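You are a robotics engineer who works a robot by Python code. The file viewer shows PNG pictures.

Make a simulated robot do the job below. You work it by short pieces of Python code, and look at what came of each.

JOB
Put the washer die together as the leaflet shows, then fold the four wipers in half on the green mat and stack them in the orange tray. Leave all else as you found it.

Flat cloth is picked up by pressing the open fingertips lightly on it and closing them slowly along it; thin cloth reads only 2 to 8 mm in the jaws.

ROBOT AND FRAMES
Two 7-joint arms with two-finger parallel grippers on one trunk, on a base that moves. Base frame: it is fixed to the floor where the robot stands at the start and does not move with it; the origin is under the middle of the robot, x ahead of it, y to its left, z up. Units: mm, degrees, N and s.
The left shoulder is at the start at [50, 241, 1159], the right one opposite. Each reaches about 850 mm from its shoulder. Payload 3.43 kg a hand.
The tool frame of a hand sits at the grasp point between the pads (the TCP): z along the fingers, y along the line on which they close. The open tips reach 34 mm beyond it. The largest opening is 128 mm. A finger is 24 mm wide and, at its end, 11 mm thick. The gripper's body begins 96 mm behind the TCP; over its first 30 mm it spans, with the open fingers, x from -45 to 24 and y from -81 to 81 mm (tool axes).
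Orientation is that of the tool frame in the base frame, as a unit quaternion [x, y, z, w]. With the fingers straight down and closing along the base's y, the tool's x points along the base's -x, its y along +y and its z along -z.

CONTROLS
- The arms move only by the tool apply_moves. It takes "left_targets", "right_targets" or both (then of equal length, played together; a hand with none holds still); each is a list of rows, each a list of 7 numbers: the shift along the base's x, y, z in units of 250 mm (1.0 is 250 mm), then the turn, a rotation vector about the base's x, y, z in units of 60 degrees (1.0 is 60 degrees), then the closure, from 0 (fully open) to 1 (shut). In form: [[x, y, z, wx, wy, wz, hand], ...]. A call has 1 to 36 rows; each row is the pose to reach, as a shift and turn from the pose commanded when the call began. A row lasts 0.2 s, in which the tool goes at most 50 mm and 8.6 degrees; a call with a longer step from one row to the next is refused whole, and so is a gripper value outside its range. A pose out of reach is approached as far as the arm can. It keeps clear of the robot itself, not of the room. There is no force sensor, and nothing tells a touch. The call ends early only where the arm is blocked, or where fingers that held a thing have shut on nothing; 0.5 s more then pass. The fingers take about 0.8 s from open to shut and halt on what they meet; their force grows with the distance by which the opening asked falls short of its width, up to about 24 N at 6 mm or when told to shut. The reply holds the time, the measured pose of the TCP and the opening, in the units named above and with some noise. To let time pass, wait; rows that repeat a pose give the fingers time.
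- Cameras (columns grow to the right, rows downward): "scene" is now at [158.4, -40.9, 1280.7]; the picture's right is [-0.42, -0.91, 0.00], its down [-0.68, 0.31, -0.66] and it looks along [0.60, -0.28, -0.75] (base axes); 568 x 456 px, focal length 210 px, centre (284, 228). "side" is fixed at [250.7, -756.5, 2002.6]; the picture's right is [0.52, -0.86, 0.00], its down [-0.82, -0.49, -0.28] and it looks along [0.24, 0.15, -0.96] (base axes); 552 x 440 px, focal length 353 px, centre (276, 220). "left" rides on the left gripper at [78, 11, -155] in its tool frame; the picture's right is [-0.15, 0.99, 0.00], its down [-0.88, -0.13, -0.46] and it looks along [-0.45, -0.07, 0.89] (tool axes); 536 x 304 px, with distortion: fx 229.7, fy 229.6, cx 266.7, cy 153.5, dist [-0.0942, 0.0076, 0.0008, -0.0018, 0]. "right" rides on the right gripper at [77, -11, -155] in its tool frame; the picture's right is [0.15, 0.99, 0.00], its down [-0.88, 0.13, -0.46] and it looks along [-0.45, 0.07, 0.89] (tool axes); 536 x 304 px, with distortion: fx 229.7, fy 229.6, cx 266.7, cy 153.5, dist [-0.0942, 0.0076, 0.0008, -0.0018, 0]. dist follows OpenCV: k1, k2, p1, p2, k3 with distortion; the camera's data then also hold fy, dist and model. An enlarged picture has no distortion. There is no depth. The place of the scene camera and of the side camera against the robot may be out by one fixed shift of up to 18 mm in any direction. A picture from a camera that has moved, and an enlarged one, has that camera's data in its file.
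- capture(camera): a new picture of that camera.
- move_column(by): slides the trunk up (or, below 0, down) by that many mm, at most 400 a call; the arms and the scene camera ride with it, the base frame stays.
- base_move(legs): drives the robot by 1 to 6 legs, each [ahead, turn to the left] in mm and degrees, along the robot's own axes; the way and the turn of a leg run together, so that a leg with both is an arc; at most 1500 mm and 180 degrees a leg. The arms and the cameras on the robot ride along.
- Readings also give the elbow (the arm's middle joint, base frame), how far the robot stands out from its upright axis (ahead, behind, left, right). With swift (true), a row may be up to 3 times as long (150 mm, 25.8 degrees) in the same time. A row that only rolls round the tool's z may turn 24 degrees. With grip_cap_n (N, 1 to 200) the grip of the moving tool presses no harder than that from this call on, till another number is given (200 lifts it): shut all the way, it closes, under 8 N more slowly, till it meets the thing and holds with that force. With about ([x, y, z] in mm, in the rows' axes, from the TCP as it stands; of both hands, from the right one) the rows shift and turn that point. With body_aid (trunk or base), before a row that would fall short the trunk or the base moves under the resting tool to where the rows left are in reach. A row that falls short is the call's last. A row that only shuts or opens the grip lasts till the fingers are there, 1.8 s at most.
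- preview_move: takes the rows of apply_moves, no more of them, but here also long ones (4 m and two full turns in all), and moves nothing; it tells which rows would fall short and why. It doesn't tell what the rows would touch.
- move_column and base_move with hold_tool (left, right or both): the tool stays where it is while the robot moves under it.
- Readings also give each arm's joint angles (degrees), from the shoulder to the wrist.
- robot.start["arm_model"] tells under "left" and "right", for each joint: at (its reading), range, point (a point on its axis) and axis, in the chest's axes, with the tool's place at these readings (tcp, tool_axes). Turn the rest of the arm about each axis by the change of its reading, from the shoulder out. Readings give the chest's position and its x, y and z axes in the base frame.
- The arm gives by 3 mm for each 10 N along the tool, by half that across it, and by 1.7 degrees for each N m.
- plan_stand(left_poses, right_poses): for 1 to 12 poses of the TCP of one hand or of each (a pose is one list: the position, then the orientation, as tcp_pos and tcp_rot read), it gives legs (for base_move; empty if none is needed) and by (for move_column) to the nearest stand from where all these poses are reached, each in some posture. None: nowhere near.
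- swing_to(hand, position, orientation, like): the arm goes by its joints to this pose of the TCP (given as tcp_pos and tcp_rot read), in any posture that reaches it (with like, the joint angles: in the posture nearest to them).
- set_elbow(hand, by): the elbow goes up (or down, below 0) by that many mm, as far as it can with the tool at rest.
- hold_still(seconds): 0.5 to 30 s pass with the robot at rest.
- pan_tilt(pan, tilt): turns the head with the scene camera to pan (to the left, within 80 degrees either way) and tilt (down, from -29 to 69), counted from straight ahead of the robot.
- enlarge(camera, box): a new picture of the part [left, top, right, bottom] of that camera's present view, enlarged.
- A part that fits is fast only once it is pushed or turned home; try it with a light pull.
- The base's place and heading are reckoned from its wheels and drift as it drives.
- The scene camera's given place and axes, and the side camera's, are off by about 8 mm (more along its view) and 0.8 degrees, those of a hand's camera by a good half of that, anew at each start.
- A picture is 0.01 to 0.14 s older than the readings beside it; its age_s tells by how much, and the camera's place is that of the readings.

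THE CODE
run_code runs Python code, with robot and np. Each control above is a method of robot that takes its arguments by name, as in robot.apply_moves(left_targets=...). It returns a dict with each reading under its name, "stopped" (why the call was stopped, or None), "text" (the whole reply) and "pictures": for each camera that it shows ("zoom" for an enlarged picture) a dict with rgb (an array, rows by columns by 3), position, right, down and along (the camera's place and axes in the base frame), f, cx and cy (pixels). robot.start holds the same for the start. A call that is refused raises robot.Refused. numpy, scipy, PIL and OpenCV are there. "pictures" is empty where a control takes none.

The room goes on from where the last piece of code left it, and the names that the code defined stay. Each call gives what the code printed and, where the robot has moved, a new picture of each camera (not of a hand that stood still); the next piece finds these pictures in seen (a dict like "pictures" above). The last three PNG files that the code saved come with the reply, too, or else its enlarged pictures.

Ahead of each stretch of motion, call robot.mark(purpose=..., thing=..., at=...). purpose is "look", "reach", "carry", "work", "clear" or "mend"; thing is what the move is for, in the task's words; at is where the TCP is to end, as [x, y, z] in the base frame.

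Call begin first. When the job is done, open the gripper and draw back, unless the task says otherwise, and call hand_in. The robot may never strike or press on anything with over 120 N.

Request:
begin()

```text
The code runs in /workdir/runs/start0.
time_s: 0.0
left_tcp_pos: [439.8, -29.7, 1081.8]
left_tcp_rot: [-0.001, 1.0, 0.0, 0.0]
left_width: 128.0
left_joint angles: [108.3, 5.1, -84.7, 77.6, 106.6, -100.4, 74.9]
left_elbow: [344.0, 249.0, 1258.0]
right_tcp_pos: [169.8, -602.1, 1165.5]
right_tcp_rot: [0.002, 1.0, 0.002, 0.001]
right_width: 128.0
right_joint angles: [124.5, 14.4, 65.6, 92.3, 55.5, 101.2, 62.8]
right_elbow: [289.0, -336.0, 1333.0]
trunk travel left (down, up): [-330.0, 71.0]
robot x, y, heading: [-2.2, 0.1, 0.0]
stands out: [480.0, 280.0, 310.0, 680.0]
chest position: [0.0, -0.0, 1158.9]
chest axes: [[1.0, 0.0, 0.0], [0.0, 1.0, 0.0], [0.0, 0.0, 1.0]]
head pan, tilt: [-24.9, 48.3]
at 0 s; pictures: scene, right, left, side
```

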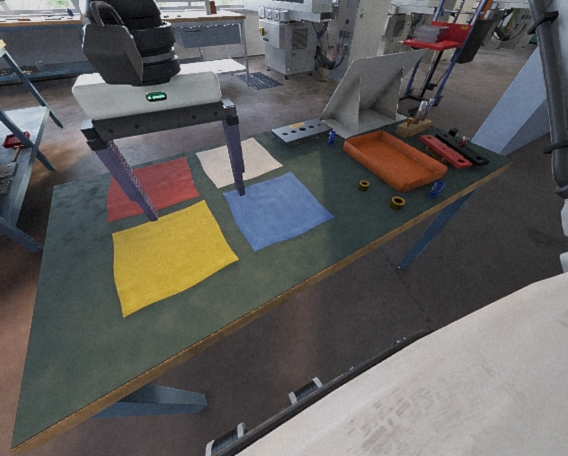

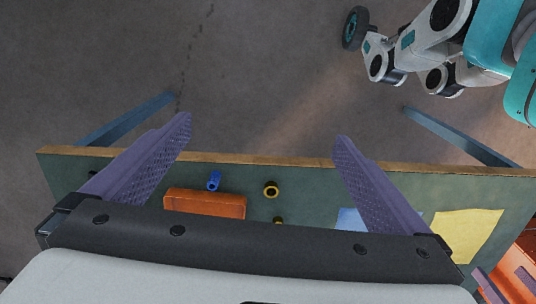

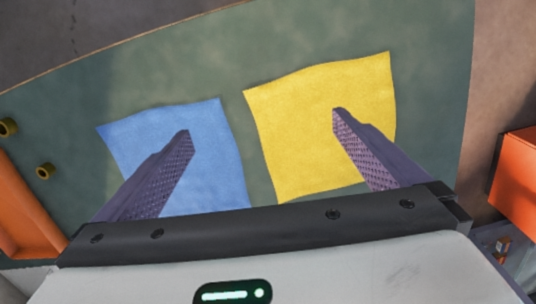

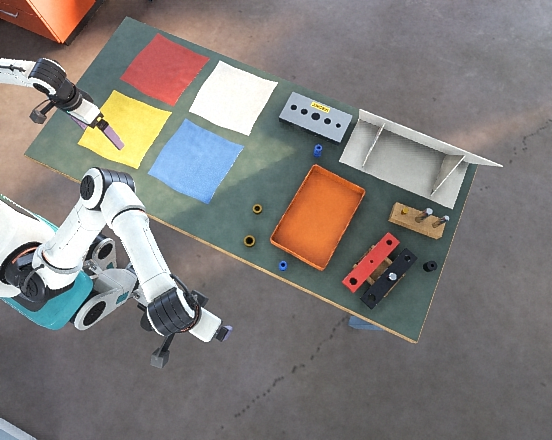

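```python
print(robot.start.keys())
for k,v in robot.start.items():
    if k not in('pictures',): print(k, v)
for k,p in robot.start['pictures'].items():
    print(k,{a:(b if a!='rgb' else b.shape) for a,b in p.items()})
r=robot.enlarge(camera='side',box=[330,190,460,320])
r=robot.enlarge(camera='side',box=[230,80,370,220])
r=robot.enlarge(camera='scene',box=[310,40,450,150])
```

```text
dict_keys(['stopped', 'text', 'time_s', 'left_tcp_pos', 'left_tcp_rot', 'left_width', 'left_joint angles', 'left_elbow', 'right_tcp_pos', 'right_tcp_rot', 'right_width', 'right_joint angles', 'right_elbow', 'trunk travel left (down, up)', 'robot x, y, heading', 'stands out', 'chest position', 'chest axes', 'head pan, tilt', 'pictures', 'arm_model'])
stopped None
text time_s: 0.0
left_tcp_pos: [439.8, -29.7, 1081.8]
left_tcp_rot: [-0.001, 1.0, 0.0, 0.0]
left_width: 128.0
left_joint angles: [108.3, 5.1, -84.7, 77.6, 106.6, -100.4, 74.9]
left_elbow: [344.0, 249.0, 1258.0]
right_tcp_pos: [169.8, -602.1, 1165.5]
right_tcp_rot: [0.002, 1.0, 0.002, 0.001]
right_width: 128.0
right_joint angles: [124.5, 14.4, 65.6, 92.3, 55.5, 101.2, 62.8]
right_elbow: [289.0, -336.0, 1333.0]
trunk travel left (down, up): [-330.0, 71.0]
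robot x, y, heading: [-2.2, 0.1, 0.0]
stands out: [480.0, 280.0, 310.0, 680.0]
chest position: [0.0, -0.0, 1158.9]
chest axes: [[1.0, 0.0, 0.0], [0.0, 1.0, 0.0], [0.0, 0.0, 1.0]]
head pan, tilt: [-24.9, 48.3]
time_s 0.0
left_tcp_pos [439.8, -29.7, 1081.8]
left_tcp_rot [-0.001, 1.0, 0.0, 0.0]
left_width 128.0
left_joint angles [108.3, 5.1, -84.7, 77.6, 106.6, -100.4, 74.9]
left_elbow [344.0, 249.0, 1258.0]
right_tcp_pos [169.8, -602.1, 1165.5]
right_tcp_rot [0.002, 1.0, 0.002, 0.001]
right_width 128.0
right_joint angles [124.5, 14.4, 65.6, 92.3, 55.5, 101.2, 62.8]
right_elbow [289.0, -336.0, 1333.0]
trunk travel left (down, up) [-330.0, 71.0]
robot x, y, heading [-2.2, 0.1, 0.0]
stands out [480.0, 280.0, 310.0, 680.0]
chest position [0.0, -0.0, 1158.9]
chest axes [[1.0, 0.0, 0.0], [0.0, 1.0, 0.0], [0.0, 0.0, 1.0]]
head pan, tilt [-24.9, 48.3]
arm_model {'left': {'at': [108.3, 5.14, -84.7, 77.6, 106.56, -100.36, 74.94], 'range': [[-66.0, 170.0], [-23.0, 147.0], [-147.0, 147.0], [2.0, 144.0], [-164.0, 164.0], [-115.0, 115.0], [-172.0, 172.0]], 'point': [[50.0, 176.8, 0.0], [50.0, 241.2, 0.0], [137.9, 249.5, 29.1], [344.3, 249.1, 99.3], [387.2, 164.0, 122.1], [439.7, -29.7, 158.9], [439.7, -29.7, 103.9]], 'axis': [[0.0, -1.0, 0.0], [-0.314, 0.0, 0.9494], [-0.9456, -0.0896, -0.3127], [0.3205, -0.0919, -0.9428], [-0.2574, 0.9494, -0.1801], [-0.9651, -0.2617, -0.0003], [-0.0003, 0.0001, 1.0]], 'slides': [False, False, False, False, False, False, False], 'tcp': [439.8, -29.7, -77.1], 'tool_axes': [[-1.0, -0.0019, -0.0003], [-0.0019, 1.0, -0.0001], [0.0003, -0.0001, -1.0]]}, 'right': {'at': [124.45, 14.36, 65.6, 92.28, 55.49, 101.2, 62.83], 'range': [[-66.0, 170.0], [-23.0, 147.0], [-147.0, 147.0], [2.0, 144.0], [-164.0, 164.0], [-115.0, 115.0], [-172.0, 172.0]], 'point': [[50.0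, -176.7, 0.0], [50.0, -241.1, 0.0], [124.3, -264.2, 51.0], [289.2, -335.7, 174.1], [261.5, -425.0, 203.6], [169.5, -602.8, 242.6], [169.5, -602.7, 187.6]], 'axis': [[0.0, -1.0, 0.0], [0.5657, 0.0, -0.8246], [0.7989, -0.248, 0.548], [0.4307, -0.4003, -0.8089], [-0.4514, -0.8716, 0.191], [0.888, -0.4599, -0.0001], [0.0015, 0.003, -1.0]], 'slides': [False, False, False, False, False, False, False], 'tcp': [169.8, -602.1, 6.6], 'tool_axes': [[-1.0, 0.0037, -0.0015], [0.0037, 1.0, 0.003], [0.0015, 0.003, -1.0]]}}
scene {'position': array([ 158.4,  -40.9, 1280.7]), 'right': array([-0.4204, -0.9073,  0.    ]), 'down': array([-0.6777,  0.314 , -0.6649]), 'along': array([ 0.6033, -0.2795, -0.747 ]), 'f': 210.2, 'cx': 284.0, 'cy': 228.0, 'age_s': 0.027, 'rgb': (456, 568, 3)}
right {'position': array([  91.3, -614.4, 1320.9]), 'right': array([-0.143 ,  0.9898,  0.0013]), 'down': array([0.88  , 0.1266, 0.4577]), 'along': array([ 0.4529,  0.0665, -0.8891]), 'f': 229.7, 'cx': 266.7, 'cy': 153.5, 'fy': 229.6, 'dist': array([-0.0942,  0.0076,  0.0008, -0.0018,  0.    ]), 'model': 'radial', 'age_s': 0.05, 'rgb': (304, 536, 3)}
left {'position': array([ 362. ,  -18.6, 1237. ]), 'right': array([ 0.1442,  0.9895, -0.0016]), 'down': array([ 0.8805, -0.1276,  0.4566]), 'along': array([ 0.4516, -0.0672, -0.8897]), 'f': 229.7, 'cx': 266.7, 'cy': 153.5, 'fy': 229.6, 'dist': array([-0.0942,  0.0076,  0.0008, -0.0018,  0.    ]), 'model': 'radial', 'age_s': 0.052, 'rgb': (304, 536, 3)}
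side {'position': array([ 250.7, -756.5, 2002.6]), 'right': array([ 0.5154, -0.8569,  0.    ]), 'down': array([-0.8223, -0.4946, -0.2815]), 'along': array([ 0.2413,  0.1451, -0.9596]), 'f': 353.3, 'cx': 276.0, 'cy': 220.0, 'age_s': 0.064, 'rgb': (440, 552, 3)}
at 0 s; pictures: 002_zoom.png, 003_zoom.png, 004_zoom.png
```

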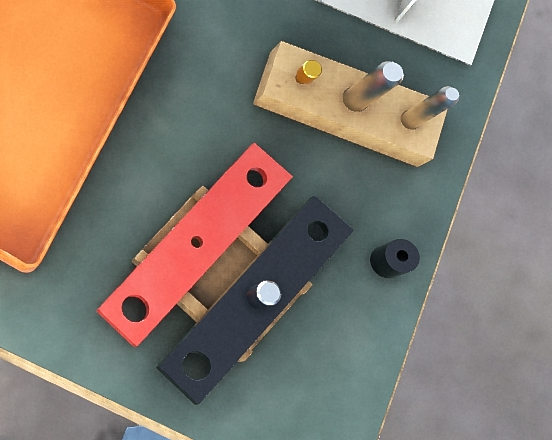

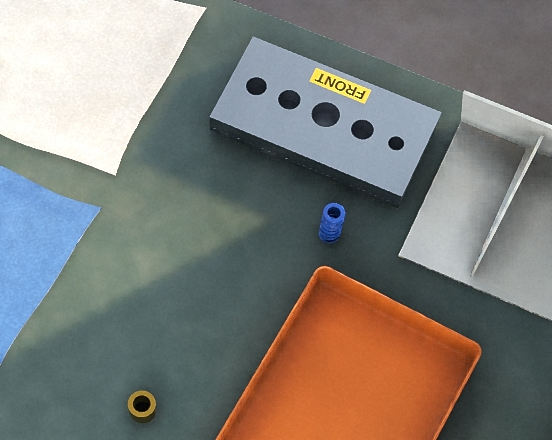

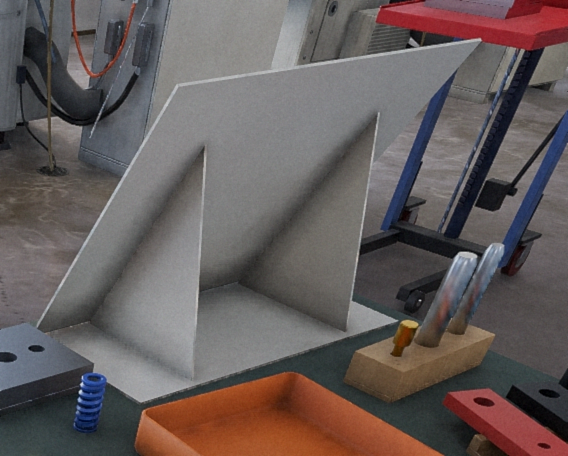

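```python
import cv2, numpy as np
from PIL import Image
from scipy.spatial.transform import Rotation as Rot
np.set_printoptions(precision=1,suppress=True,linewidth=150)
def ray(p,u,v):
    if 'dist' in p and p['dist'] is not None:
        K=np.array([[p['f'],0,p['cx']],[0,p.get('fy',p['f']),p['cy']],[0,0,1]])
        x,y=cv2.undistortPoints(np.array([[[u,v]]],float),K,np.array(p['dist']))[0,0]
    else:
        x=(u-p['cx'])/p['f']; y=(v-p['cy'])/p.get('fy',p['f'])
    d=np.array(p['along'])+x*np.array(p['right'])+y*np.array(p['down'])
    return np.array(p['position'],float),d/np.linalg.norm(d)
def onz(p,u,v,z):
    o,d=ray(p,u,v); return o+d*(z-o[2])/d[2]
def tri(obs):
    A=np.zeros((3,3));b=np.zeros(3);R=[]
    for p,u,v in obs:
        o,d=ray(p,u,v);M=np.eye(3)-np.outer(d,d);A+=M;b+=M@o;R.append((o,M))
    X=np.linalg.solve(A,b)
    return X,[round(float(np.linalg.norm(M@(X-o))),1) for o,M in R]
def proj(p,X):
    X=np.atleast_2d(np.array(X,float))-np.array(p['position'])
    c=np.stack([X@p['right'],X@p['down'],X@p['along']],1)
    x=c[:,0]/c[:,2];y=c[:,1]/c[:,2]
    if 'dist' in p and p['dist'] is not None:
        k1,k2,p1,p2,k3=p['dist'];r2=x*x+y*y;f=1+k1*r2+k2*r2*r2+k3*r2**3
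        x,y=x*f+2*p1*x*y+p2*(r2+2*x*x), y*f+p1*(r2+2*y*y)+2*p2*x*y
    return np.stack([x*p['f']+p['cx'],y*p.get('fy',p['f'])+p['cy']],1)
S0=robot.start['pictures']
sc,sd=S0['scene'],S0['side']
pairs={'tabNL':((13,449),(25,154)),'tabNR':((512,161),(416,342)),'tabFL':((53,184),(127,16)),'bush1':((364,183),(257,208)),'bush2':((398,200),(249,240)),'yel':((124,316),(77,144)),'blue':((334,217),(218,204)),'blue2':((256,251),(149,173))}
for k,(a,b) in pairs.items(): print(k,*tri([(sc,*a),(sd,*b)]))
def save(name,p,s=2):
    im=p['rgb'] if isinstance(p,dict) else p
    Image.fromarray(cv2.resize(np.ascontiguousarray(im),None,fx=s,fy=s,interpolation=cv2.INTER_CUBIC)).save(name)
save('a.png',sd,2); save('b.png',sc,2)
```

```text
tabNL [287.7 323.6 846.9] [1.3, 1.3]
tabNR [  441.  -1154.    844.3] [13.5, 13.5]
tabFL [965.3 386.9 867.2] [10.7, 10.7]
bush1 [ 544.3 -505.8  875.1] [7.6, 7.6]
bush2 [ 437.3 -542.6  875.1] [7.4, 7.4]
yel [413.9 174.7 867. ] [3.3, 3.3]
blue [ 497.2 -369.9  824.6] [5.8, 5.8]
blue2 [ 459.6 -107.3  853.8] [3.5, 3.5]
at 0 s; pictures: a.png, b.png
```

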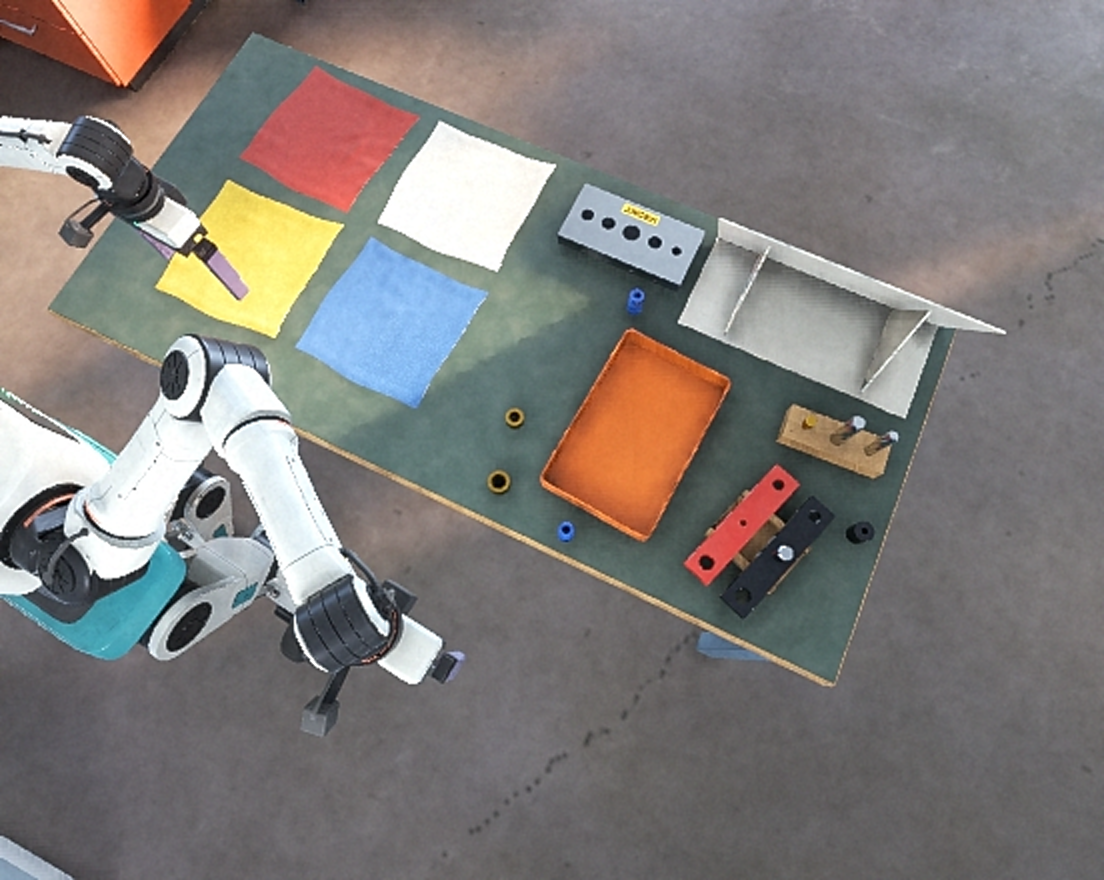

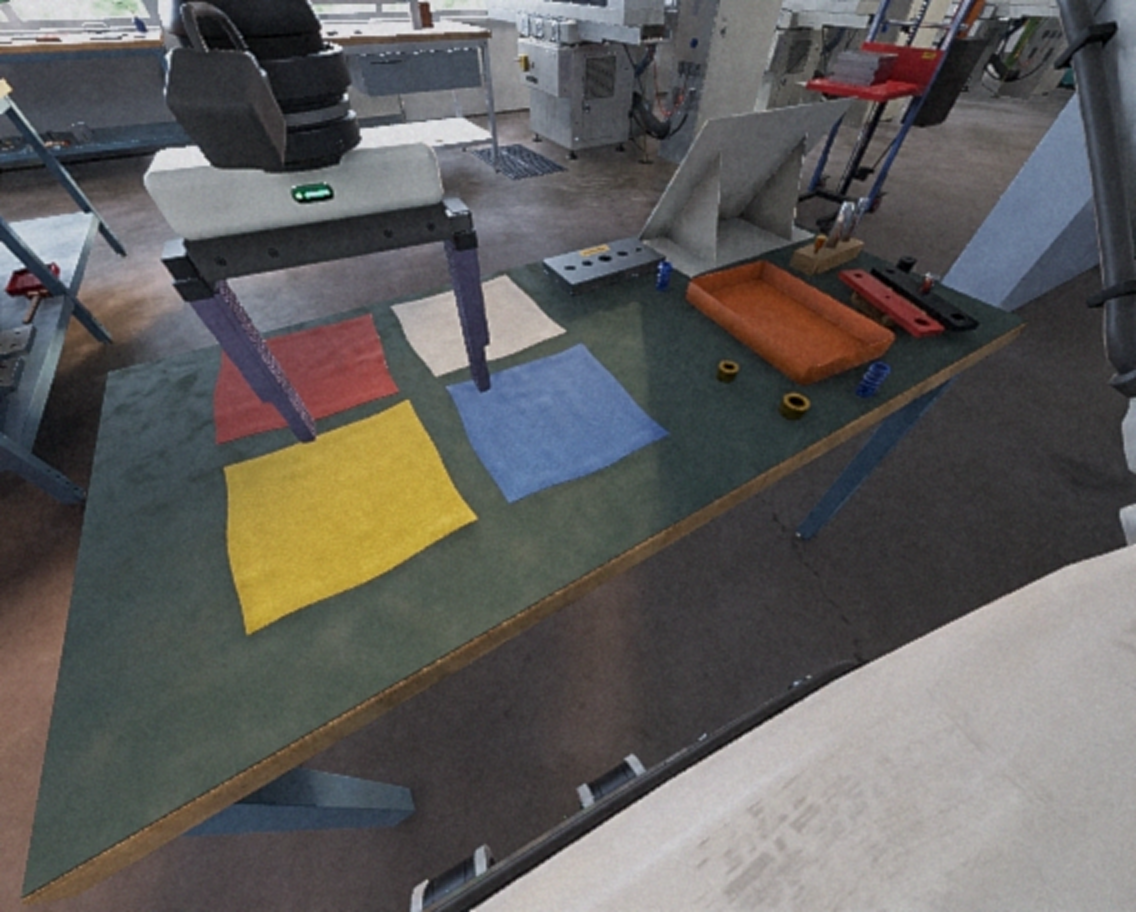

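```python
def zoom(cam,box):
    return robot.enlarge(camera=cam,box=[float(b) for b in box])['pictures']['zoom']
for k,(u,v) in {'TL':(0,0),'TR':(551,0),'BR':(551,439),'BL':(0,439),'TM':(276,0),'RM':(551,220),'BM':(276,439),'cab':(62,43),'cab2':(95,10),'blueBL':(0,418),'blueBL2':(35,439)}.items(): print(k,onz(sd,u,v,0))
for k,(u,v) in {'NL':(25,154),'FL':(127,16),'NR':(416,342),'FR':(478,165),'die':(315.5,116),'spr1':(318,154),'spr2':(283,266),'b1':(257,209),'b2':(249,241),'red':(371,261),'blk':(389,278),'cyl':(429,266),'rack':(417,222),'tray':(319,217),'cred':(164,68),'cwhite':(234,97),'cyel':(125,129),'cblue':(196,160)}.items(): print(k,onz(sd,u,v,850))
print(tri([(sc,355,60),(sd,360,109)]),tri([(sc,428,49),(sd,503,166)]))
z1=zoom('side',[0,150,240,380]); z2=zoom('scene',[0,0,284,228]); z3=zoom('scene',[284,0,568,228])
```

```text
TL [1146.2 2109.6    0. ]
TR [ 3198.6 -1302.7     0. ]
BR [  485.1 -2219.4     0. ]
BL [-934.3  140.4    0. ]
TM [2174.2  400.4   -0. ]
RM [ 1591.5 -1845.6     0. ]
BM [ -223.3 -1041.7     0. ]
cab [1085.1 1474.5    0. ]
cab2 [1428.6 1463.    -0. ]
blueBL [-864.4  206.5    0. ]
blueBL2 [-844.1   -9.5    0. ]
NL [287.2 318.9 850. ]
FL [971.9 388.9 850. ]
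NR [  426.9 -1154.9   850. ]
FR [ 1086.4 -1093.6   850. ]
die [ 961.9 -500.3  850. ]
spr1 [ 830.4 -584.1  850. ]
spr2 [ 417.8 -682.8  850. ]
b1 [ 540.6 -506.1  850. ]
b2 [ 431.4 -542.6  850. ]
red [ 581.1 -922.3  850. ]
blk [ 561.4 -997.3  850. ]
cyl [  664.2 -1092.5   850. ]
rack [ 781.1 -995.9  850. ]
tray [ 625.2 -702.3  850. ]
cred [844.1 108.9 850. ]
cwhite [ 874.5 -195.8  850. ]
cyel [553.2  73.4 850. ]
cblue [ 584.7 -221.6  850. ]
(array([ 886.3, -654.7, 1120.6]), [5.8, 5.8]) (array([  934.3, -1071.1,  1118.3]), [9.5, 9.5])
at 0 s; pictures: 005_zoom.png, 006_zoom.png, 007_zoom.png
```

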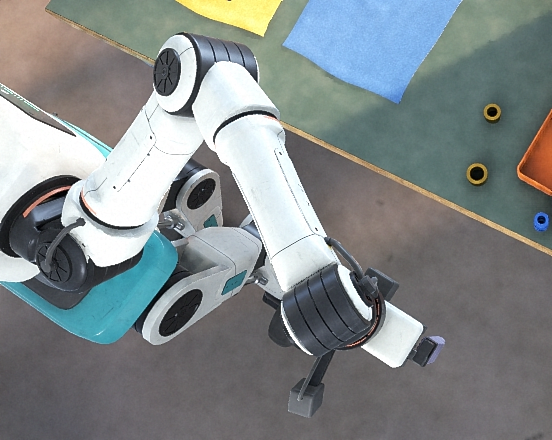

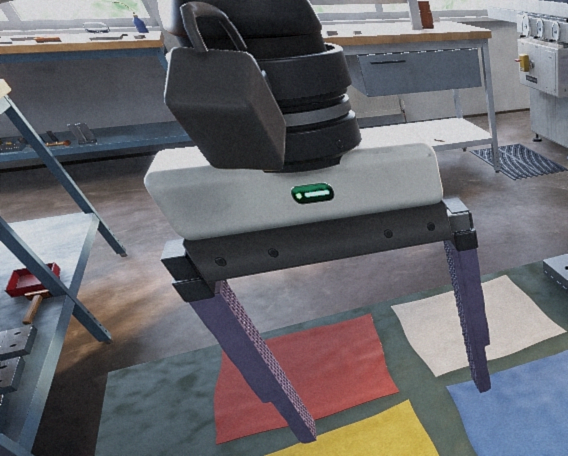

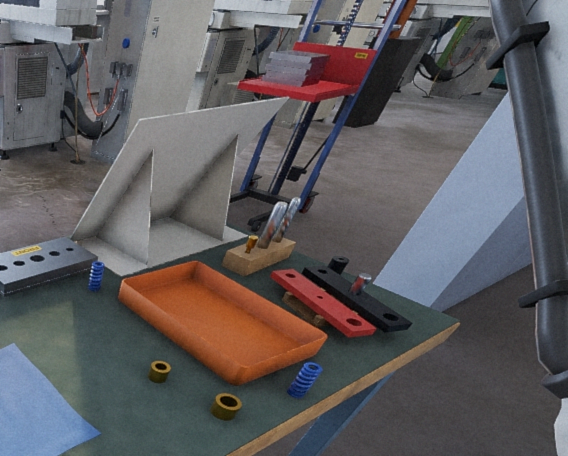

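```python
for k,(u,v) in {'blue':(500,153),'blue2':(530,140),'blue3':(470,142),'trolleyW':(412,108),'trolleyW2':(436,105),'trolleyW3':(405,98),'shelf1':(61,128),'shelf2':(54,170),'shelf3':(42,251),'machine':(287,79),'legR':(400,268),'legL':(205,400)}.items(): print(k,onz(sc,u,v,0))
print(proj(sd,[[onz(sc,500,153,0)[0],onz(sc,500,153,0)[1],0]]))
qd=[0,1,0,0]
for name,P in {'die':[962,-500,950],'bush':[431,-542,880],'cred':[844,109,880],'rack':[781,-996,950]}.items():
    try: print(name,robot.plan_stand(right_poses=[P+qd])['text'])
    except Exception as e: print(name,e)
z1=zoom('scene',[440,20,568,200]); z2=zoom('side',[0,0,160,128]); z3=zoom('side',[380,140,552,440])
```

```text
blue [ 1196.3 -3366.9     0. ]
blue2 [ 1237.9 -4065.7     0. ]
blue3 [ 1529.7 -3305.7     0. ]
trolleyW [ 2717.5 -3565.8     0. ]
trolleyW2 [ 2648.2 -4045.9     0. ]
trolleyW3 [ 3135.  -3839.6     0. ]
shelf1 [4237.4 1546.     0. ]
shelf2 [2999.8 1383.2    0. ]
shelf3 [1741.2 1208.     0. ]
machine [ 5164.8 -2433.5     0. ]
legR [  513.7 -1097.2     0. ]
legL [363.5 275.    0. ]
[[819.4 434.9]]
die legs: [[1200.0, 0.0]]
by: 0.0
bush legs: []
by: 0.0
cred legs: [[0.0, 53.1], [750.0, 0.0], [0.0, -53.1]]
by: 0.0
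rack legs: [[0.0, -73.3], [783.0, 0.0], [0.0, 88.3]]
by: 0.0
at 0 s; pictures: scene, side, 012_zoom.png, 013_zoom.png, 014_zoom.png
```

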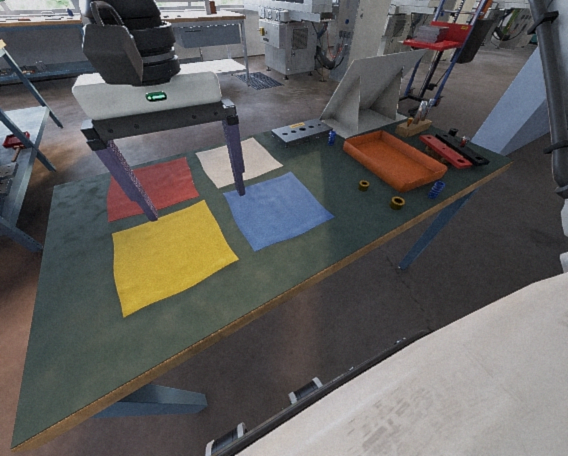

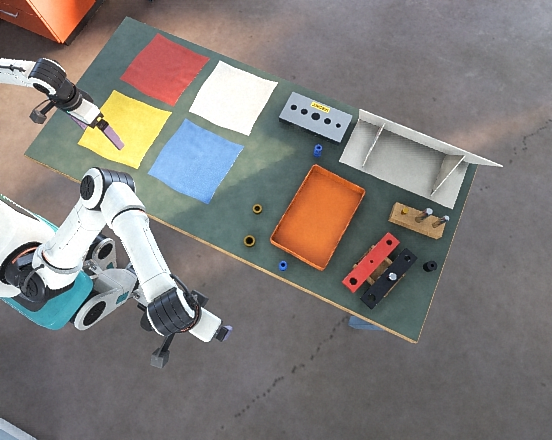

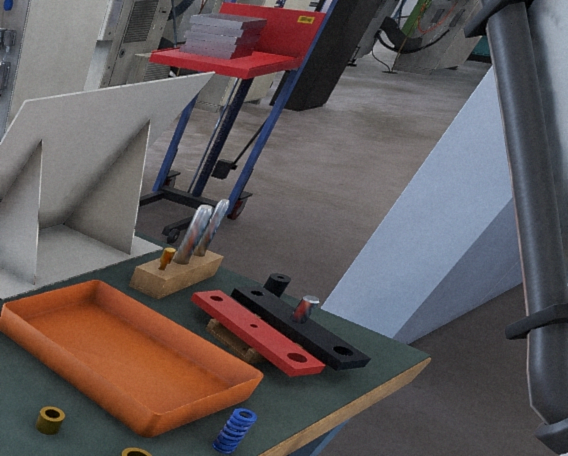

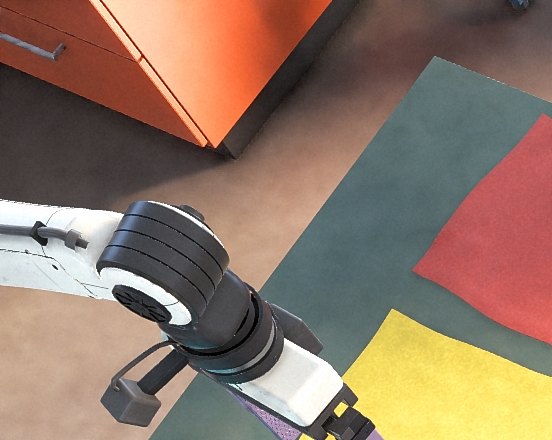

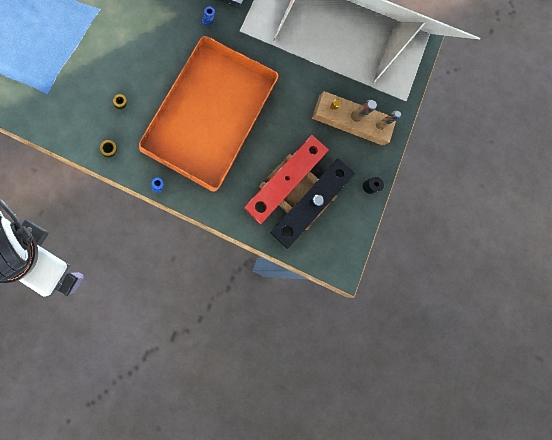

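```python
def Rtool(tilt,yaw=0,roll=0):
    # fingers down, tilted forward (along heading yaw) by tilt; roll=0: camera on the near side, roll=180: camera on the far/top side
    R0=Rot.from_quat([0,1,0,0])
    return Rot.from_euler('z',yaw,degrees=True)*Rot.from_euler('y',-tilt,degrees=True)*R0*Rot.from_euler('z',roll,degrees=True)
for tilt in (0,20,30,45,60):
  for roll in (0,180):
    q=list(Rtool(tilt,5.4,roll).as_quat())
    try: print(tilt,roll,robot.plan_stand(right_poses=[[962,-500,920]+q,[962,-500,1020]+q])['text'].replace('\n',' '),'|',robot.plan_stand(left_poses=[[962,-500,920]+q,[962,-500,1020]+q])['text'].replace('\n',' '))
    except Exception as e: print(tilt,roll,e)
z1=zoom('right',[320,0,536,150]); z2=zoom('side',[0,180,150,340]); z3=zoom('scene',[170,250,568,456])
```

```text
0 0 legs: [[1200.0, 0.0]] by: 0.0 | legs: [[0.0, -29.4], [1376.8, 0.0], [0.0, 29.4]] by: -200.0
0 180 legs: [[1200.0, 0.0]] by: 0.0 | legs: [[0.0, -29.4], [1376.8, 0.0], [0.0, 29.4]] by: -200.0
20 0 legs: [[1200.0, 0.0]] by: 0.0 | legs: [[0.0, -74.1], [546.0, 0.0], [0.0, -15.9]] by: 0.0
20 180 legs: [[1200.0, 0.0]] by: 0.0 | legs: [[0.0, -74.1], [546.0, 0.0], [0.0, -15.9]] by: 0.0
30 0 legs: [[0.0, -74.1], [546.0, 0.0], [0.0, 164.1]] by: 0.0 | legs: [[0.0, -76.0], [618.5, 0.0], [0.0, 16.0]] by: -100.0
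30 180 legs: [[0.0, -74.1], [546.0, 0.0], [0.0, 164.1]] by: 0.0 | legs: [[0.0, -76.0], [618.5, 0.0], [0.0, 16.0]] by: -100.0
45 0 legs: [[0.0, -68.2], [403.9, 0.0], [0.0, 98.2]] by: 0.0 | legs: [[0.0, -77.5], [691.5, 0.0], [0.0, 47.5]] by: 0.0
45 180 legs: [[0.0, -68.2], [403.9, 0.0], [0.0, 98.2]] by: 0.0 | legs: [[0.0, -77.5], [691.5, 0.0], [0.0, 47.5]] by: 0.0
60 0 legs: [[0.0, -68.2], [403.9, 0.0], [0.0, 98.2]] by: 0.0 | legs: [[0.0, -74.1], [546.0, 0.0], [0.0, 44.1]] by: 0.0
60 180 legs: [[0.0, -68.2], [403.9, 0.0], [0.0, 98.2]] by: 0.0 | legs: [[0.0, -74.1], [546.0, 0.0], [0.0, 44.1]] by: 0.0
at 0 s; pictures: scene, side, 036_zoom.png, 037_zoom.png, 038_zoom.png
```

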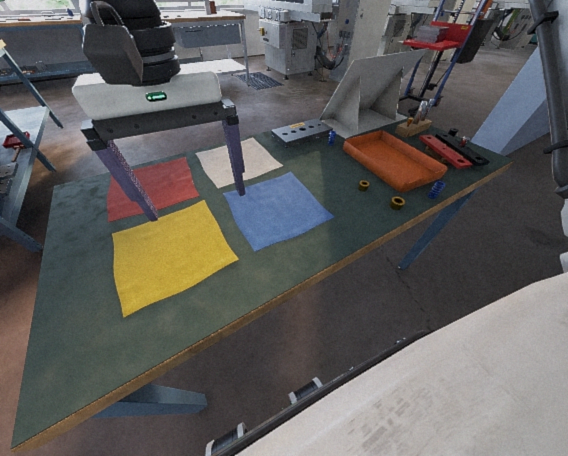

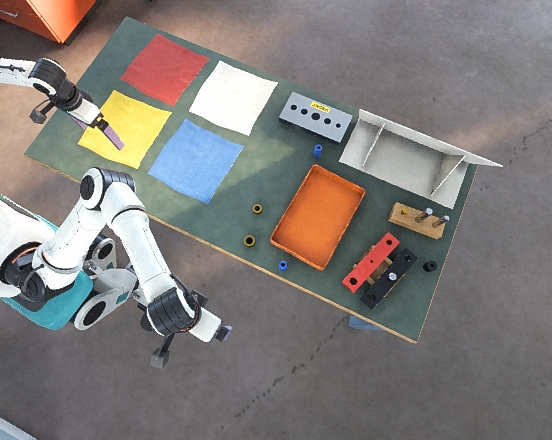

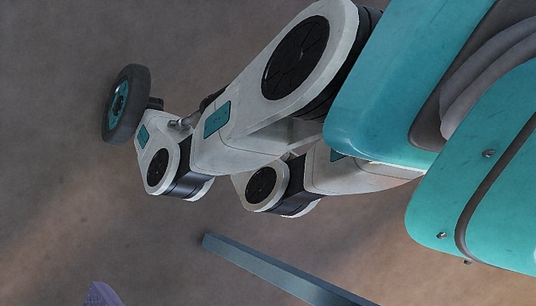

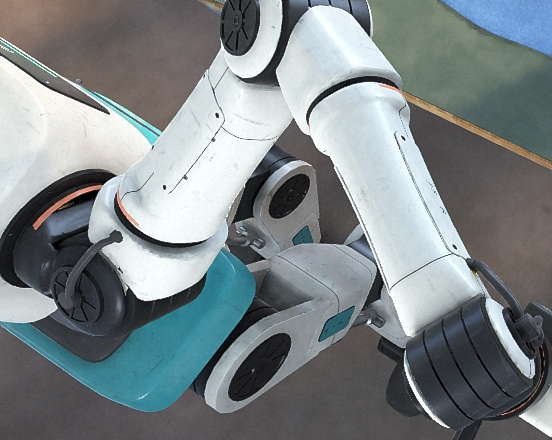

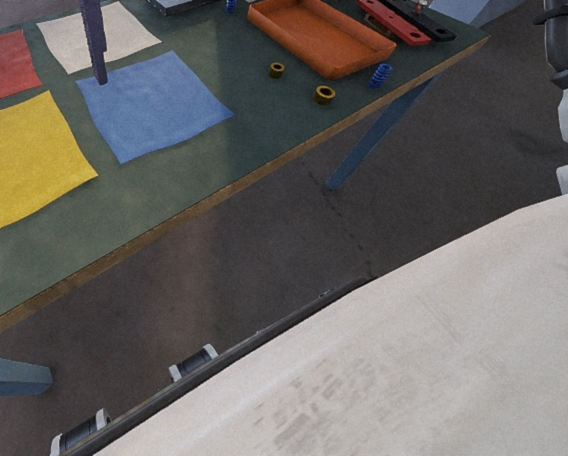

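```python
print('hip',tri([(z1,295,58),(z2,262,365)]))
print('lknee',tri([(z1,261,184),(z2,290,195)]))
print('pelvis corner',tri([(z1,325,135),(z2,252,290)]))
print('wheel',onz(z1,120,100,100))
for z in (700,750,800,850,900,950,1000): print(z,'pelvis front',onz(z2,252,280,z),onz(z2,160,130,z),'| z1',onz(z1,340,160,z),onz(z1,420,176,z),'| chest',onz(z1,410,215,z),onz(z1,450,258,z))
for z in (300,400,500):print(onz(z3,197,362,z),onz(z3,80,432,z))
for z in (1100,1150,1200,1250):print(onz(z3,300,310,z),onz(z3,100,440,z))
```

```text
hip (array([ -50.7, -190.3,  713.3]), [4.1, 4.1])
lknee (array([119.1,  87.1, 394.1]), [2.0, 2.0])
pelvis corner (array([  35. , -154.5,  785.6]), [0.8, 0.8])
wheel [ -34.7 -213.6  100. ]
700 pelvis front [  29.2 -103.5  700. ] [124.7 138.4 700. ] | z1 [ 56.6 -37.1 700. ] [ 60.3 106.  700. ] | chest [119.6 132.8 700. ] [179.1 256.7 700. ]
750 pelvis front [  37.7 -128.6  750. ] [129.5 104.1 750. ] | z1 [ 59.4 -83.6 750. ] [ 62.8  48.  750. ] | chest [117.4  72.7 750. ] [172.  186.6 750. ]
800 pelvis front [  46.2 -153.6  800. ] [134.3  69.7 800. ] | z1 [  62.2 -130.1  800. ] [ 65.3 -10.  800. ] | chest [115.1  12.5 800. ] [165.  116.4 800. ]
850 pelvis front [  54.7 -178.7  850. ] [139.2  35.4 850. ] | z1 [  65.  -176.5  850. ] [ 67.8 -68.  850. ] | chest [112.8 -47.7 850. ] [157.9  46.3 850. ]
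900 pelvis front [  63.2 -203.8  900. ] [144.   1. 900.] | z1 [  67.8 -223.   900. ] [  70.3 -126.   900. ] | chest [ 110.5 -107.9  900. ] [150.8 -23.9 900. ]
950 pelvis front [  71.7 -228.8  950. ] [148.9 -33.3 950. ] | z1 [  70.6 -269.5  950. ] [  72.8 -184.   950. ] | chest [ 108.2 -168.   950. ] [143.8 -94.  950. ]
1000 pelvis front [  80.2 -253.9 1000. ] [ 153.7  -67.7 1000. ] | z1 [  73.4 -316.  1000. ] [  75.3 -242.1 1000. ] | chest [ 105.9 -228.2 1000. ] [ 136.7 -164.2 1000. ]
[ 183.7 -150.7  300. ] [185.  157.4 300. ]
[ 181.1 -139.5  400. ] [182.3 137.2 400. ]
[ 178.5 -128.3  500. ] [179.5 116.9 500. ]
[ 159.3 -120.9 1100. ] [ 157.4  -11.4 1100. ]
[ 159.   -98.8 1150. ] [ 157.7  -19.6 1150. ]
[ 158.8  -76.6 1200. ] [ 158.   -27.7 1200. ]
[ 158.6  -54.5 1250. ] [ 158.2  -35.9 1250. ]
at 0 s; pictures: none, as the robot has not moved
```

```python
from scipy.optimize import least_squares
AM=robot.start['arm_model']
def fk(hand,q,full=False):
    m=AM[hand]; R=np.eye(3); t=np.zeros(3); pts=[]
    for i in range(7):
        a=np.array(m['axis'][i],float);a/=np.linalg.norm(a);p=np.array(m['point'][i],float)
        pts.append(R@p+t)
        Ri=Rot.from_rotvec(a*np.radians(q[i]-m['at'][i])).as_matrix()
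        t=R@(p-Ri@p)+t; R=R@Ri
    P=R@np.array(m['tcp'])+t; T=R@np.array(m['tool_axes']).T
    return (P,T,pts) if full else (P,T)
for e in (2,5,10,15,20,30,45,60,90,144):
    q=list(AM['left']['at']);q[3]=e
    P,T,pts=fk('left',q,True);print(e,round(np.linalg.norm(pts[5]-pts[1]),1),end='; ')
print()
print(fk('left',[0]*7,True))
L0,R0=S0['left'],S0['right']
save('a.png',L0,2);save('b.png',R0,2)
for z in (840,850,860):
    print(z,'R',[onz(R0,*p,z)[:2] for p in [(37,152),(260,163),(530,176)]],'L',[onz(L0,*p,z)[:2] for p in [(0,94),(125,41),(250,1)]],'sc',[onz(sc,*p,z)[:2] for p in [(13,449),(284,292),(512,161)]])
print(tri([(L0,389,51),(sd,77,144)]),tri([(L0,389,51),(sc,124,316)]),tri([(L0,389,51),(R0,504,210)]),tri([(L0,96,127),(R0,340,208)]))
```

```text
2 610.6; 5 611.2; 10 611.2; 15 610.0; 20 607.7; 30 599.6; 45 578.9; 60 548.3; 90 459.7; 144 226.7; 
(array([  50.2,  241.1, -846. ]), array([[-1.,  0., -0.],
       [ 0.,  1.,  0.],
       [ 0.,  0., -1.]]), [array([ 50. , 176.8,   0. ]), array([ 50. , 241.2,   0. ]), array([ 50. , 241.2, -93. ]), array([  70. ,  241.2, -310.1]), array([  50.1,  241.1, -406. ]), array([  50.2,  241.1, -610. ]), array([  50.2,  241.1, -665. ])])
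840 R [array([  416.2, -1169.5]), array([ 364. , -590.7]), array([298.1, 205.9])] L [array([ 356.2, -550.2]), array([ 325.8, -247.3]), array([305.4, -36. ])] sc [array([290.3, 331. ]), array([ 342.7, -126.3]), array([  457.6, -1164.1])]
850 R [array([  409.4, -1158. ]), array([ 358.3, -591.2]), array([293.8, 188.8])] L [array([ 356.4, -536.8]), array([ 326.7, -241.5]), array([306.8, -35.5])] sc [array([287.3, 322.6]), array([ 338.5, -124.3]), array([  450.8, -1138.6])]
860 R [array([  402.6, -1146.4]), array([ 352.7, -591.7]), array([289.5, 171.8])] L [array([ 356.5, -523.4]), array([ 327.6, -235.7]), array([308.3, -35.1])] sc [array([284.3, 314.1]), array([ 334.3, -122.4]), array([  444.1, -1113.1])]
(array([404.4, 154.8, 887. ]), [5.0, 5.0]) (array([398.6, 157.8, 893.8]), [5.3, 5.3]) (array([408.1, 165.5, 859.6]), [6.7, 6.7]) (array([ 460.6, -361. ,  849.8]), [4.3, 4.3])
at 0 s; pictures: a.png, b.png
```

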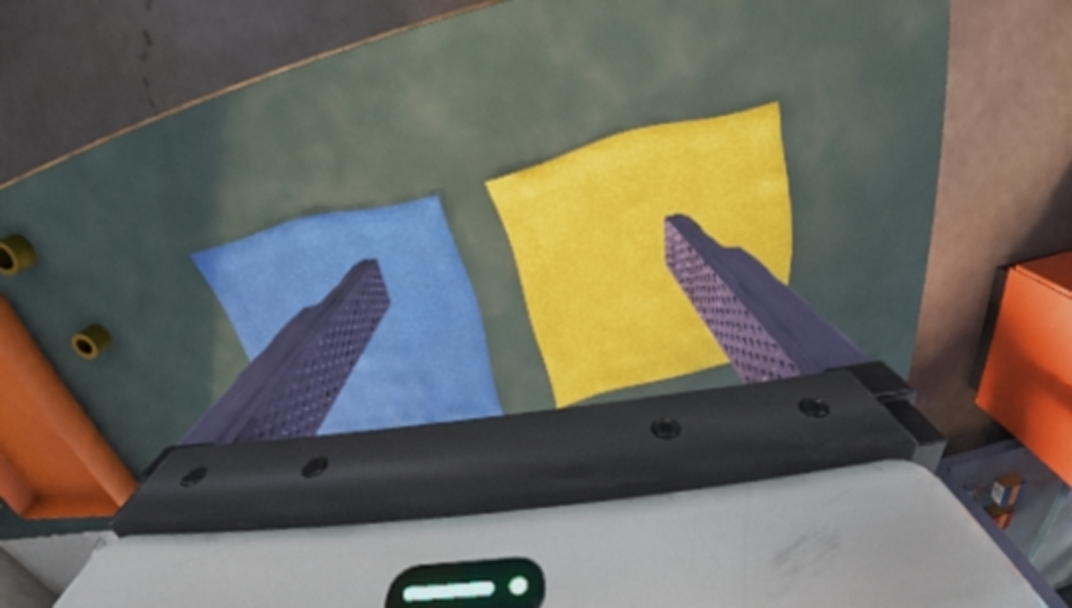

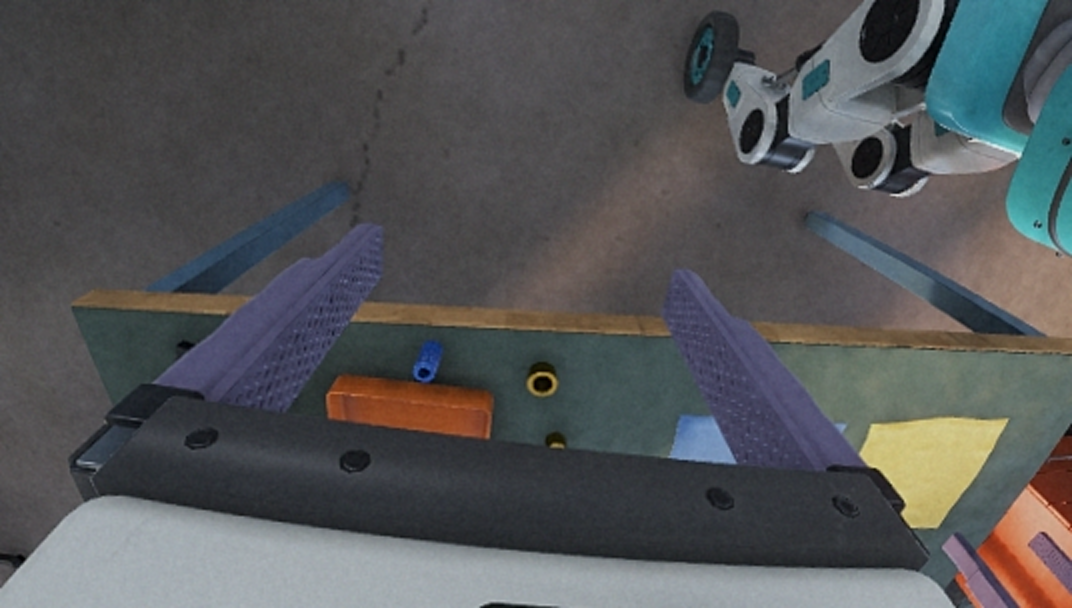

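```python
ZS={}
ZS['die']=zoom('side',[270,78,362,152]); ZS['rack']=zoom('side',[375,185,467,259]); ZS['plates']=zoom('side',[335,228,437,310]); ZS['rings']=zoom('side',[220,198,312,272])
ZS['back']=zoom('side',[0,360,100,440])
save('a.png',np.vstack([np.hstack([ZS['die']['rgb'][:440],ZS['rack']['rgb'][:440]]),np.hstack([ZS['plates']['rgb'][:440],ZS['rings']['rgb'][:440]])]),1.5)
save('b.png',ZS['back'],1)
for k,p in ZS.items(): print(k,p['rgb'].shape,p['f'],p['cx'],p['cy'])
```

```text
die (440, 552, 3) 2100.5 38.2 844.3
rack (440, 552, 3) 2100.5 -586.2 208.1
plates (440, 552, 3) 1895.6 -314.2 -42.9
rings (440, 552, 3) 2100.5 335.5 130.8
back (440, 552, 3) 1943.0 1518.0 -770.0
at 0 s; pictures: a.png, b.png
```

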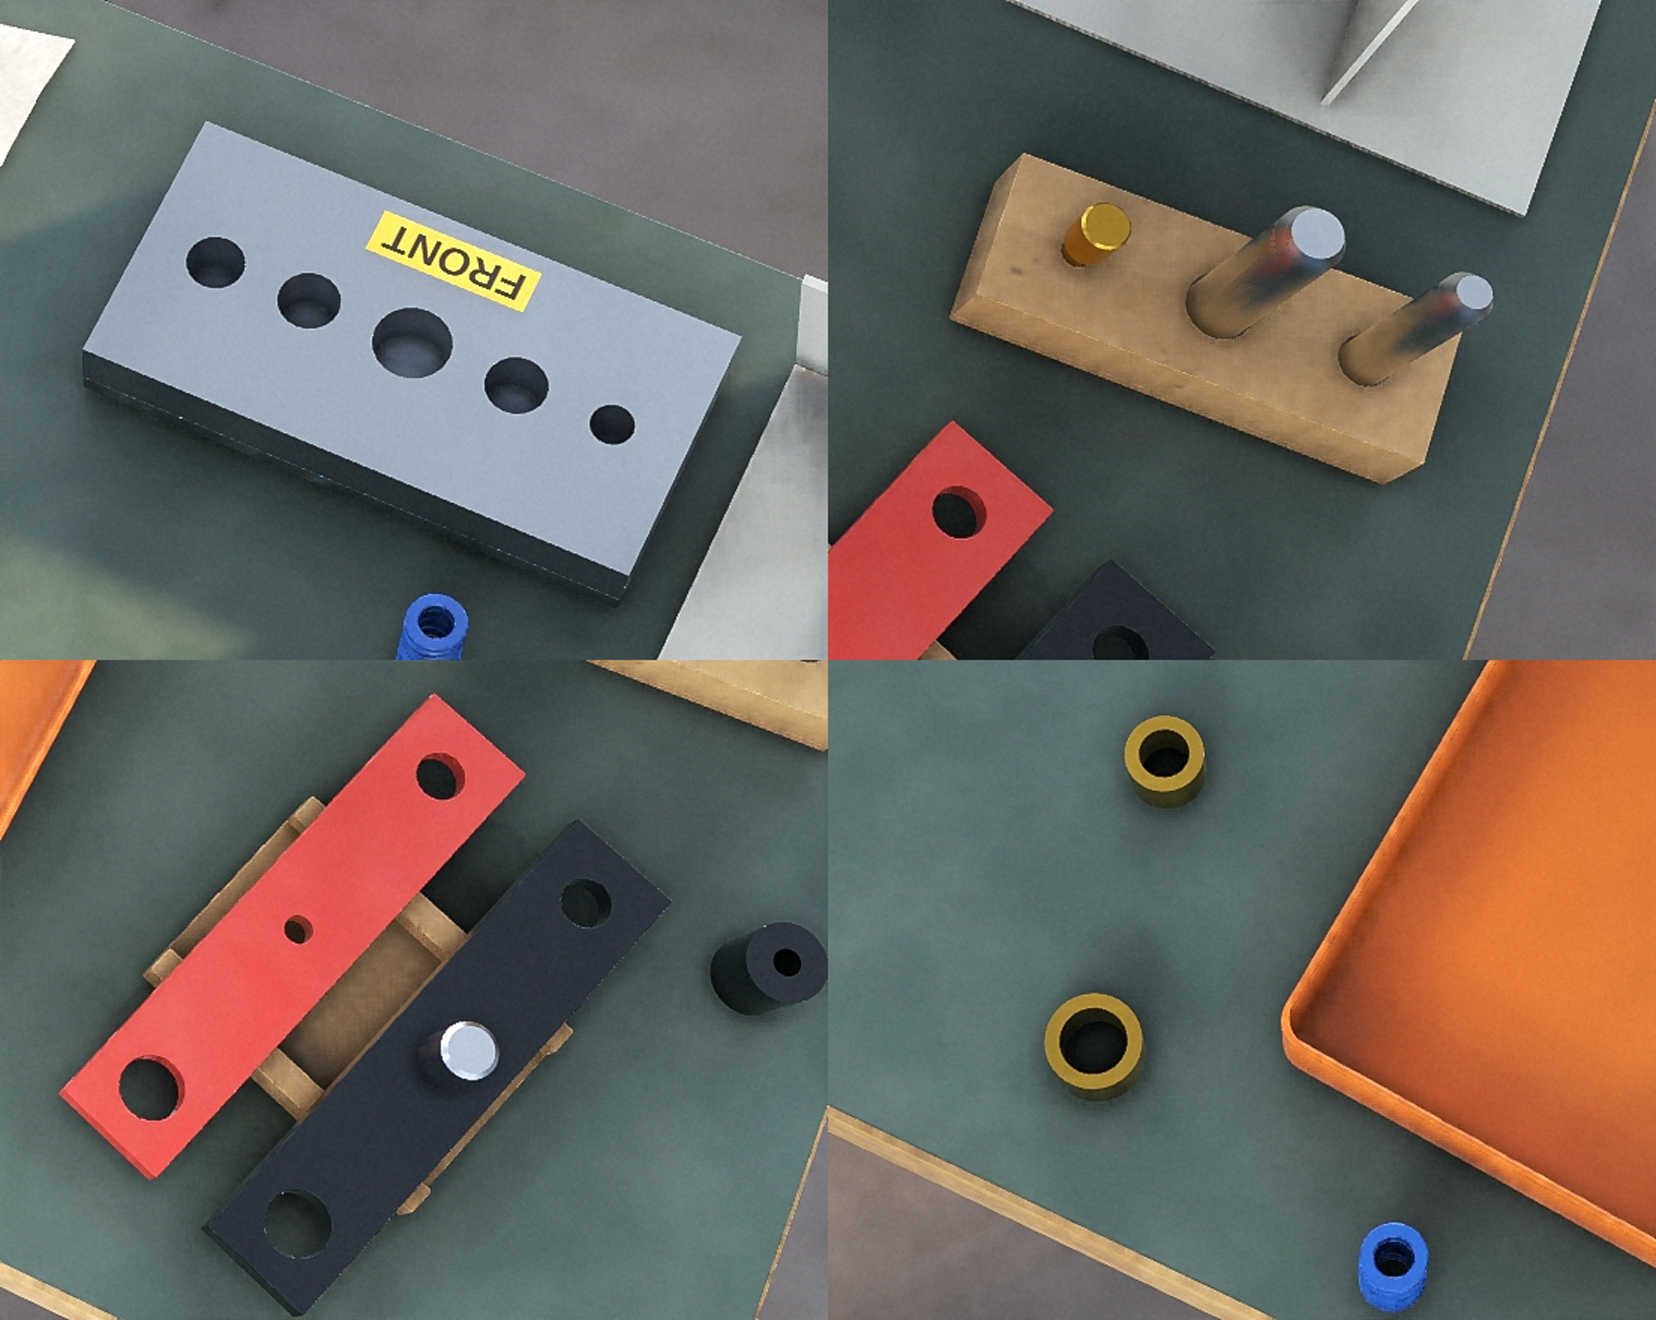

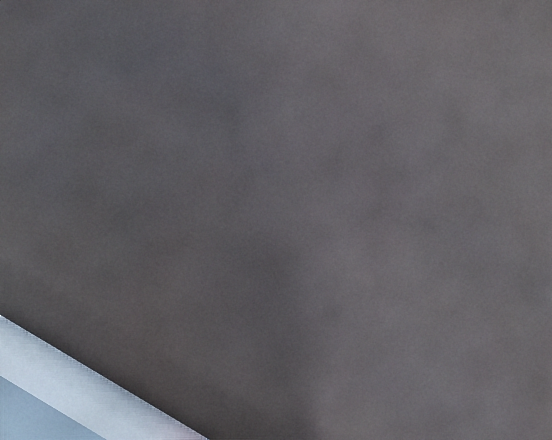

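```python
robot.mark(purpose='reach',thing='washer die parts and leaflet',at=[342,-1092,1082])
r=robot.base_move(legs=[[0,-95.7],[724,35.7]])
print(r['text'])
robot.mark(purpose='look',thing='washer die parts',at=list(r['left_tcp_pos']))
r=robot.pan_tilt(pan=45,tilt=42)
print(r['text'])
```

```text
time_s: 8.0
left_tcp_pos: [356.2, -1104.6, 1081.3]
left_tcp_rot: [0.502, 0.865, 0.0, -0.001]
left_width: 128.0
left_joint angles: [108.2, 5.2, -84.6, 77.7, 106.5, -100.4, 75.0]
left_elbow: [551.0, -884.0, 1258.0]
right_tcp_pos: [-275.2, -1152.3, 1165.2]
right_tcp_rot: [0.505, 0.863, 0.002, 0.001]
right_width: 128.0
right_joint angles: [124.4, 14.4, 65.6, 92.3, 55.5, 101.2, 62.7]
right_elbow: [15.0, -1125.0, 1333.1]
trunk travel left (down, up): [-330.0, 71.0]
robot x, y, heading: [165.3, -703.6, -60.2]
stands out: [480.0, 280.0, 310.0, 680.0]
chest position: [164.7, -707.8, 1158.9]
chest axes: [[0.4939, -0.8695, -0.0005], [0.8695, 0.4939, 0.0], [0.0003, -0.0004, 1.0]]
head pan, tilt: [-24.9, 48.3]
time_s: 9.8
left_tcp_pos: [355.5, -1103.9, 1081.6]
left_tcp_rot: [0.502, 0.865, 0.0, 0.0]
left_width: 128.0
left_joint angles: [108.2, 5.2, -84.7, 77.7, 106.5, -100.4, 75.0]
left_elbow: [551.0, -883.0, 1258.0]
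right_tcp_pos: [-275.8, -1151.5, 1165.3]
right_tcp_rot: [0.505, 0.863, 0.001, 0.002]
right_width: 128.0
right_joint angles: [124.4, 14.4, 65.6, 92.4, 55.5, 101.2, 62.7]
right_elbow: [15.0, -1124.0, 1333.0]
trunk travel left (down, up): [-330.0, 71.0]
robot x, y, heading: [165.0, -703.2, -60.2]
stands out: [480.0, 280.0, 310.0, 680.0]
chest position: [164.2, -707.0, 1158.9]
chest axes: [[0.4936, -0.8697, 0.0], [0.8697, 0.4936, 0.0], [0.0, 0.0, 1.0]]
head pan, tilt: [45.0, 41.9]
at 10 s; pictures: scene, right, left, side
```

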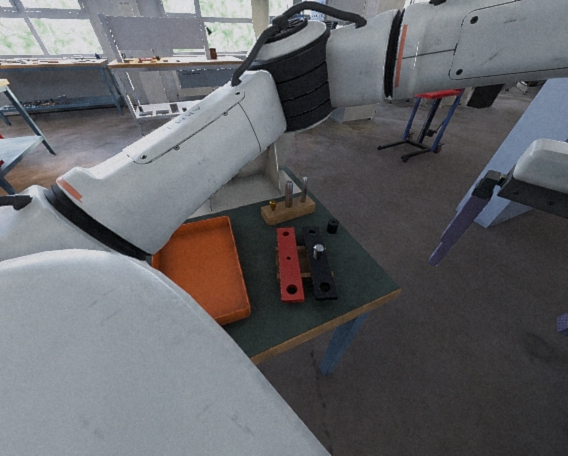

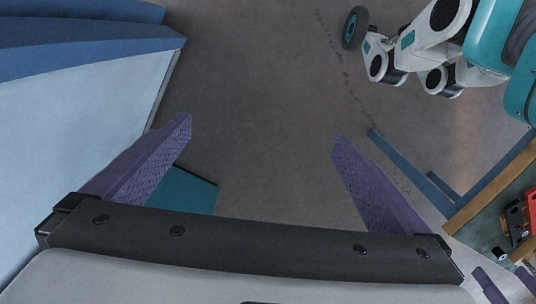

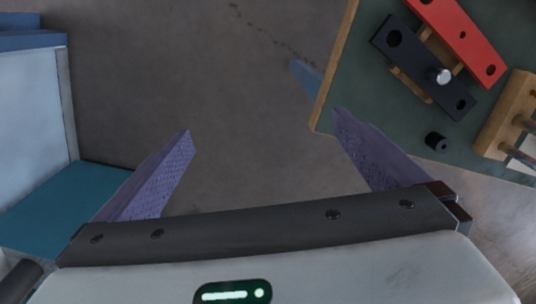

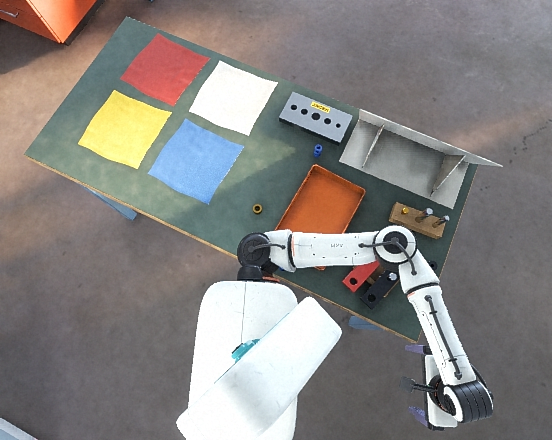

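```python
S1=dict(seen); ST=r
print('wall',[onz(S1['right'],*p,0) for p in [(181,50),(147,133),(174,163),(218,186),(165,8)]])
print('wallL',[onz(S1['left'],*p,0) for p in [(68,47),(79,159),(135,170)]])
print('wall0',onz(sd,0,418,0),onz(sd,37,439,0))
for z in (850,860): print(z,'corner',onz(S1['left'],313,131,z),onz(S1['left'],359,0,z),onz(S1['scene'],398,290,z),onz(S1['scene'],250,357,z),onz(S1['right'],452,236,z),onz(R0,37,152,z),onz(sd,416,342,z))
print(tri([(S1['left'],313,131),(R0,37,152),(S1['right'],452,236)]))
print('shoulder',tri([(S1['side'],254,249),(S1['scene'],30,230)]),onz(S1['side'],395,243,1310))
ZS['L1']=zoom('left',[350,0,536,180])
ZS['sc1']=zoom('scene',[250,165,350,245])
ZS['sc2']=zoom('scene',[255,220,360,310])
```

```text
wall [array([ -654.5, -1412.7,     0. ]), array([ -593.3, -1974.4,     0. ]), array([ -352.1, -2063.3,     0. ]), array([  -17.8, -2038.7,     0. ]), array([ -826.3, -1283. ,     0. ])]
wallL [array([ -653.9, -1412.2,     0. ]), array([ -572.6, -2106.7,     0. ]), array([ -194.6, -2045.8,     0. ])]
wall0 [-864.4  206.5    0. ] [-838.9  -18.1    0. ]
850 corner [  460.6 -1143.3   850. ] [ 433.9 -928.5  850. ] [  490.9 -1128.3   850. ] [ 443.3 -769.2  850. ] [  468.6 -1153.9   850. ] [  409.4 -1158.    850. ] [  426.9 -1154.9   850. ]
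860 corner [  457.1 -1140.4   860. ] [ 431.1 -931.1  860. ] [  486.6 -1120.8   860. ] [ 440.1 -769.8  860. ] [  451.8 -1152.6   860. ] [  402.6 -1146.4   860. ] [  425.4 -1151.4   860. ]
(array([  431.6, -1147.3,   864.7]), [24.7, 27.8, 7.4])
shoulder (array([ 389.9, -658.4, 1216.9]), [38.5, 38.5]) [ 506.5 -880.7 1310. ]
at 10 s; pictures: 048_zoom.png, 049_zoom.png, 050_zoom.png
```

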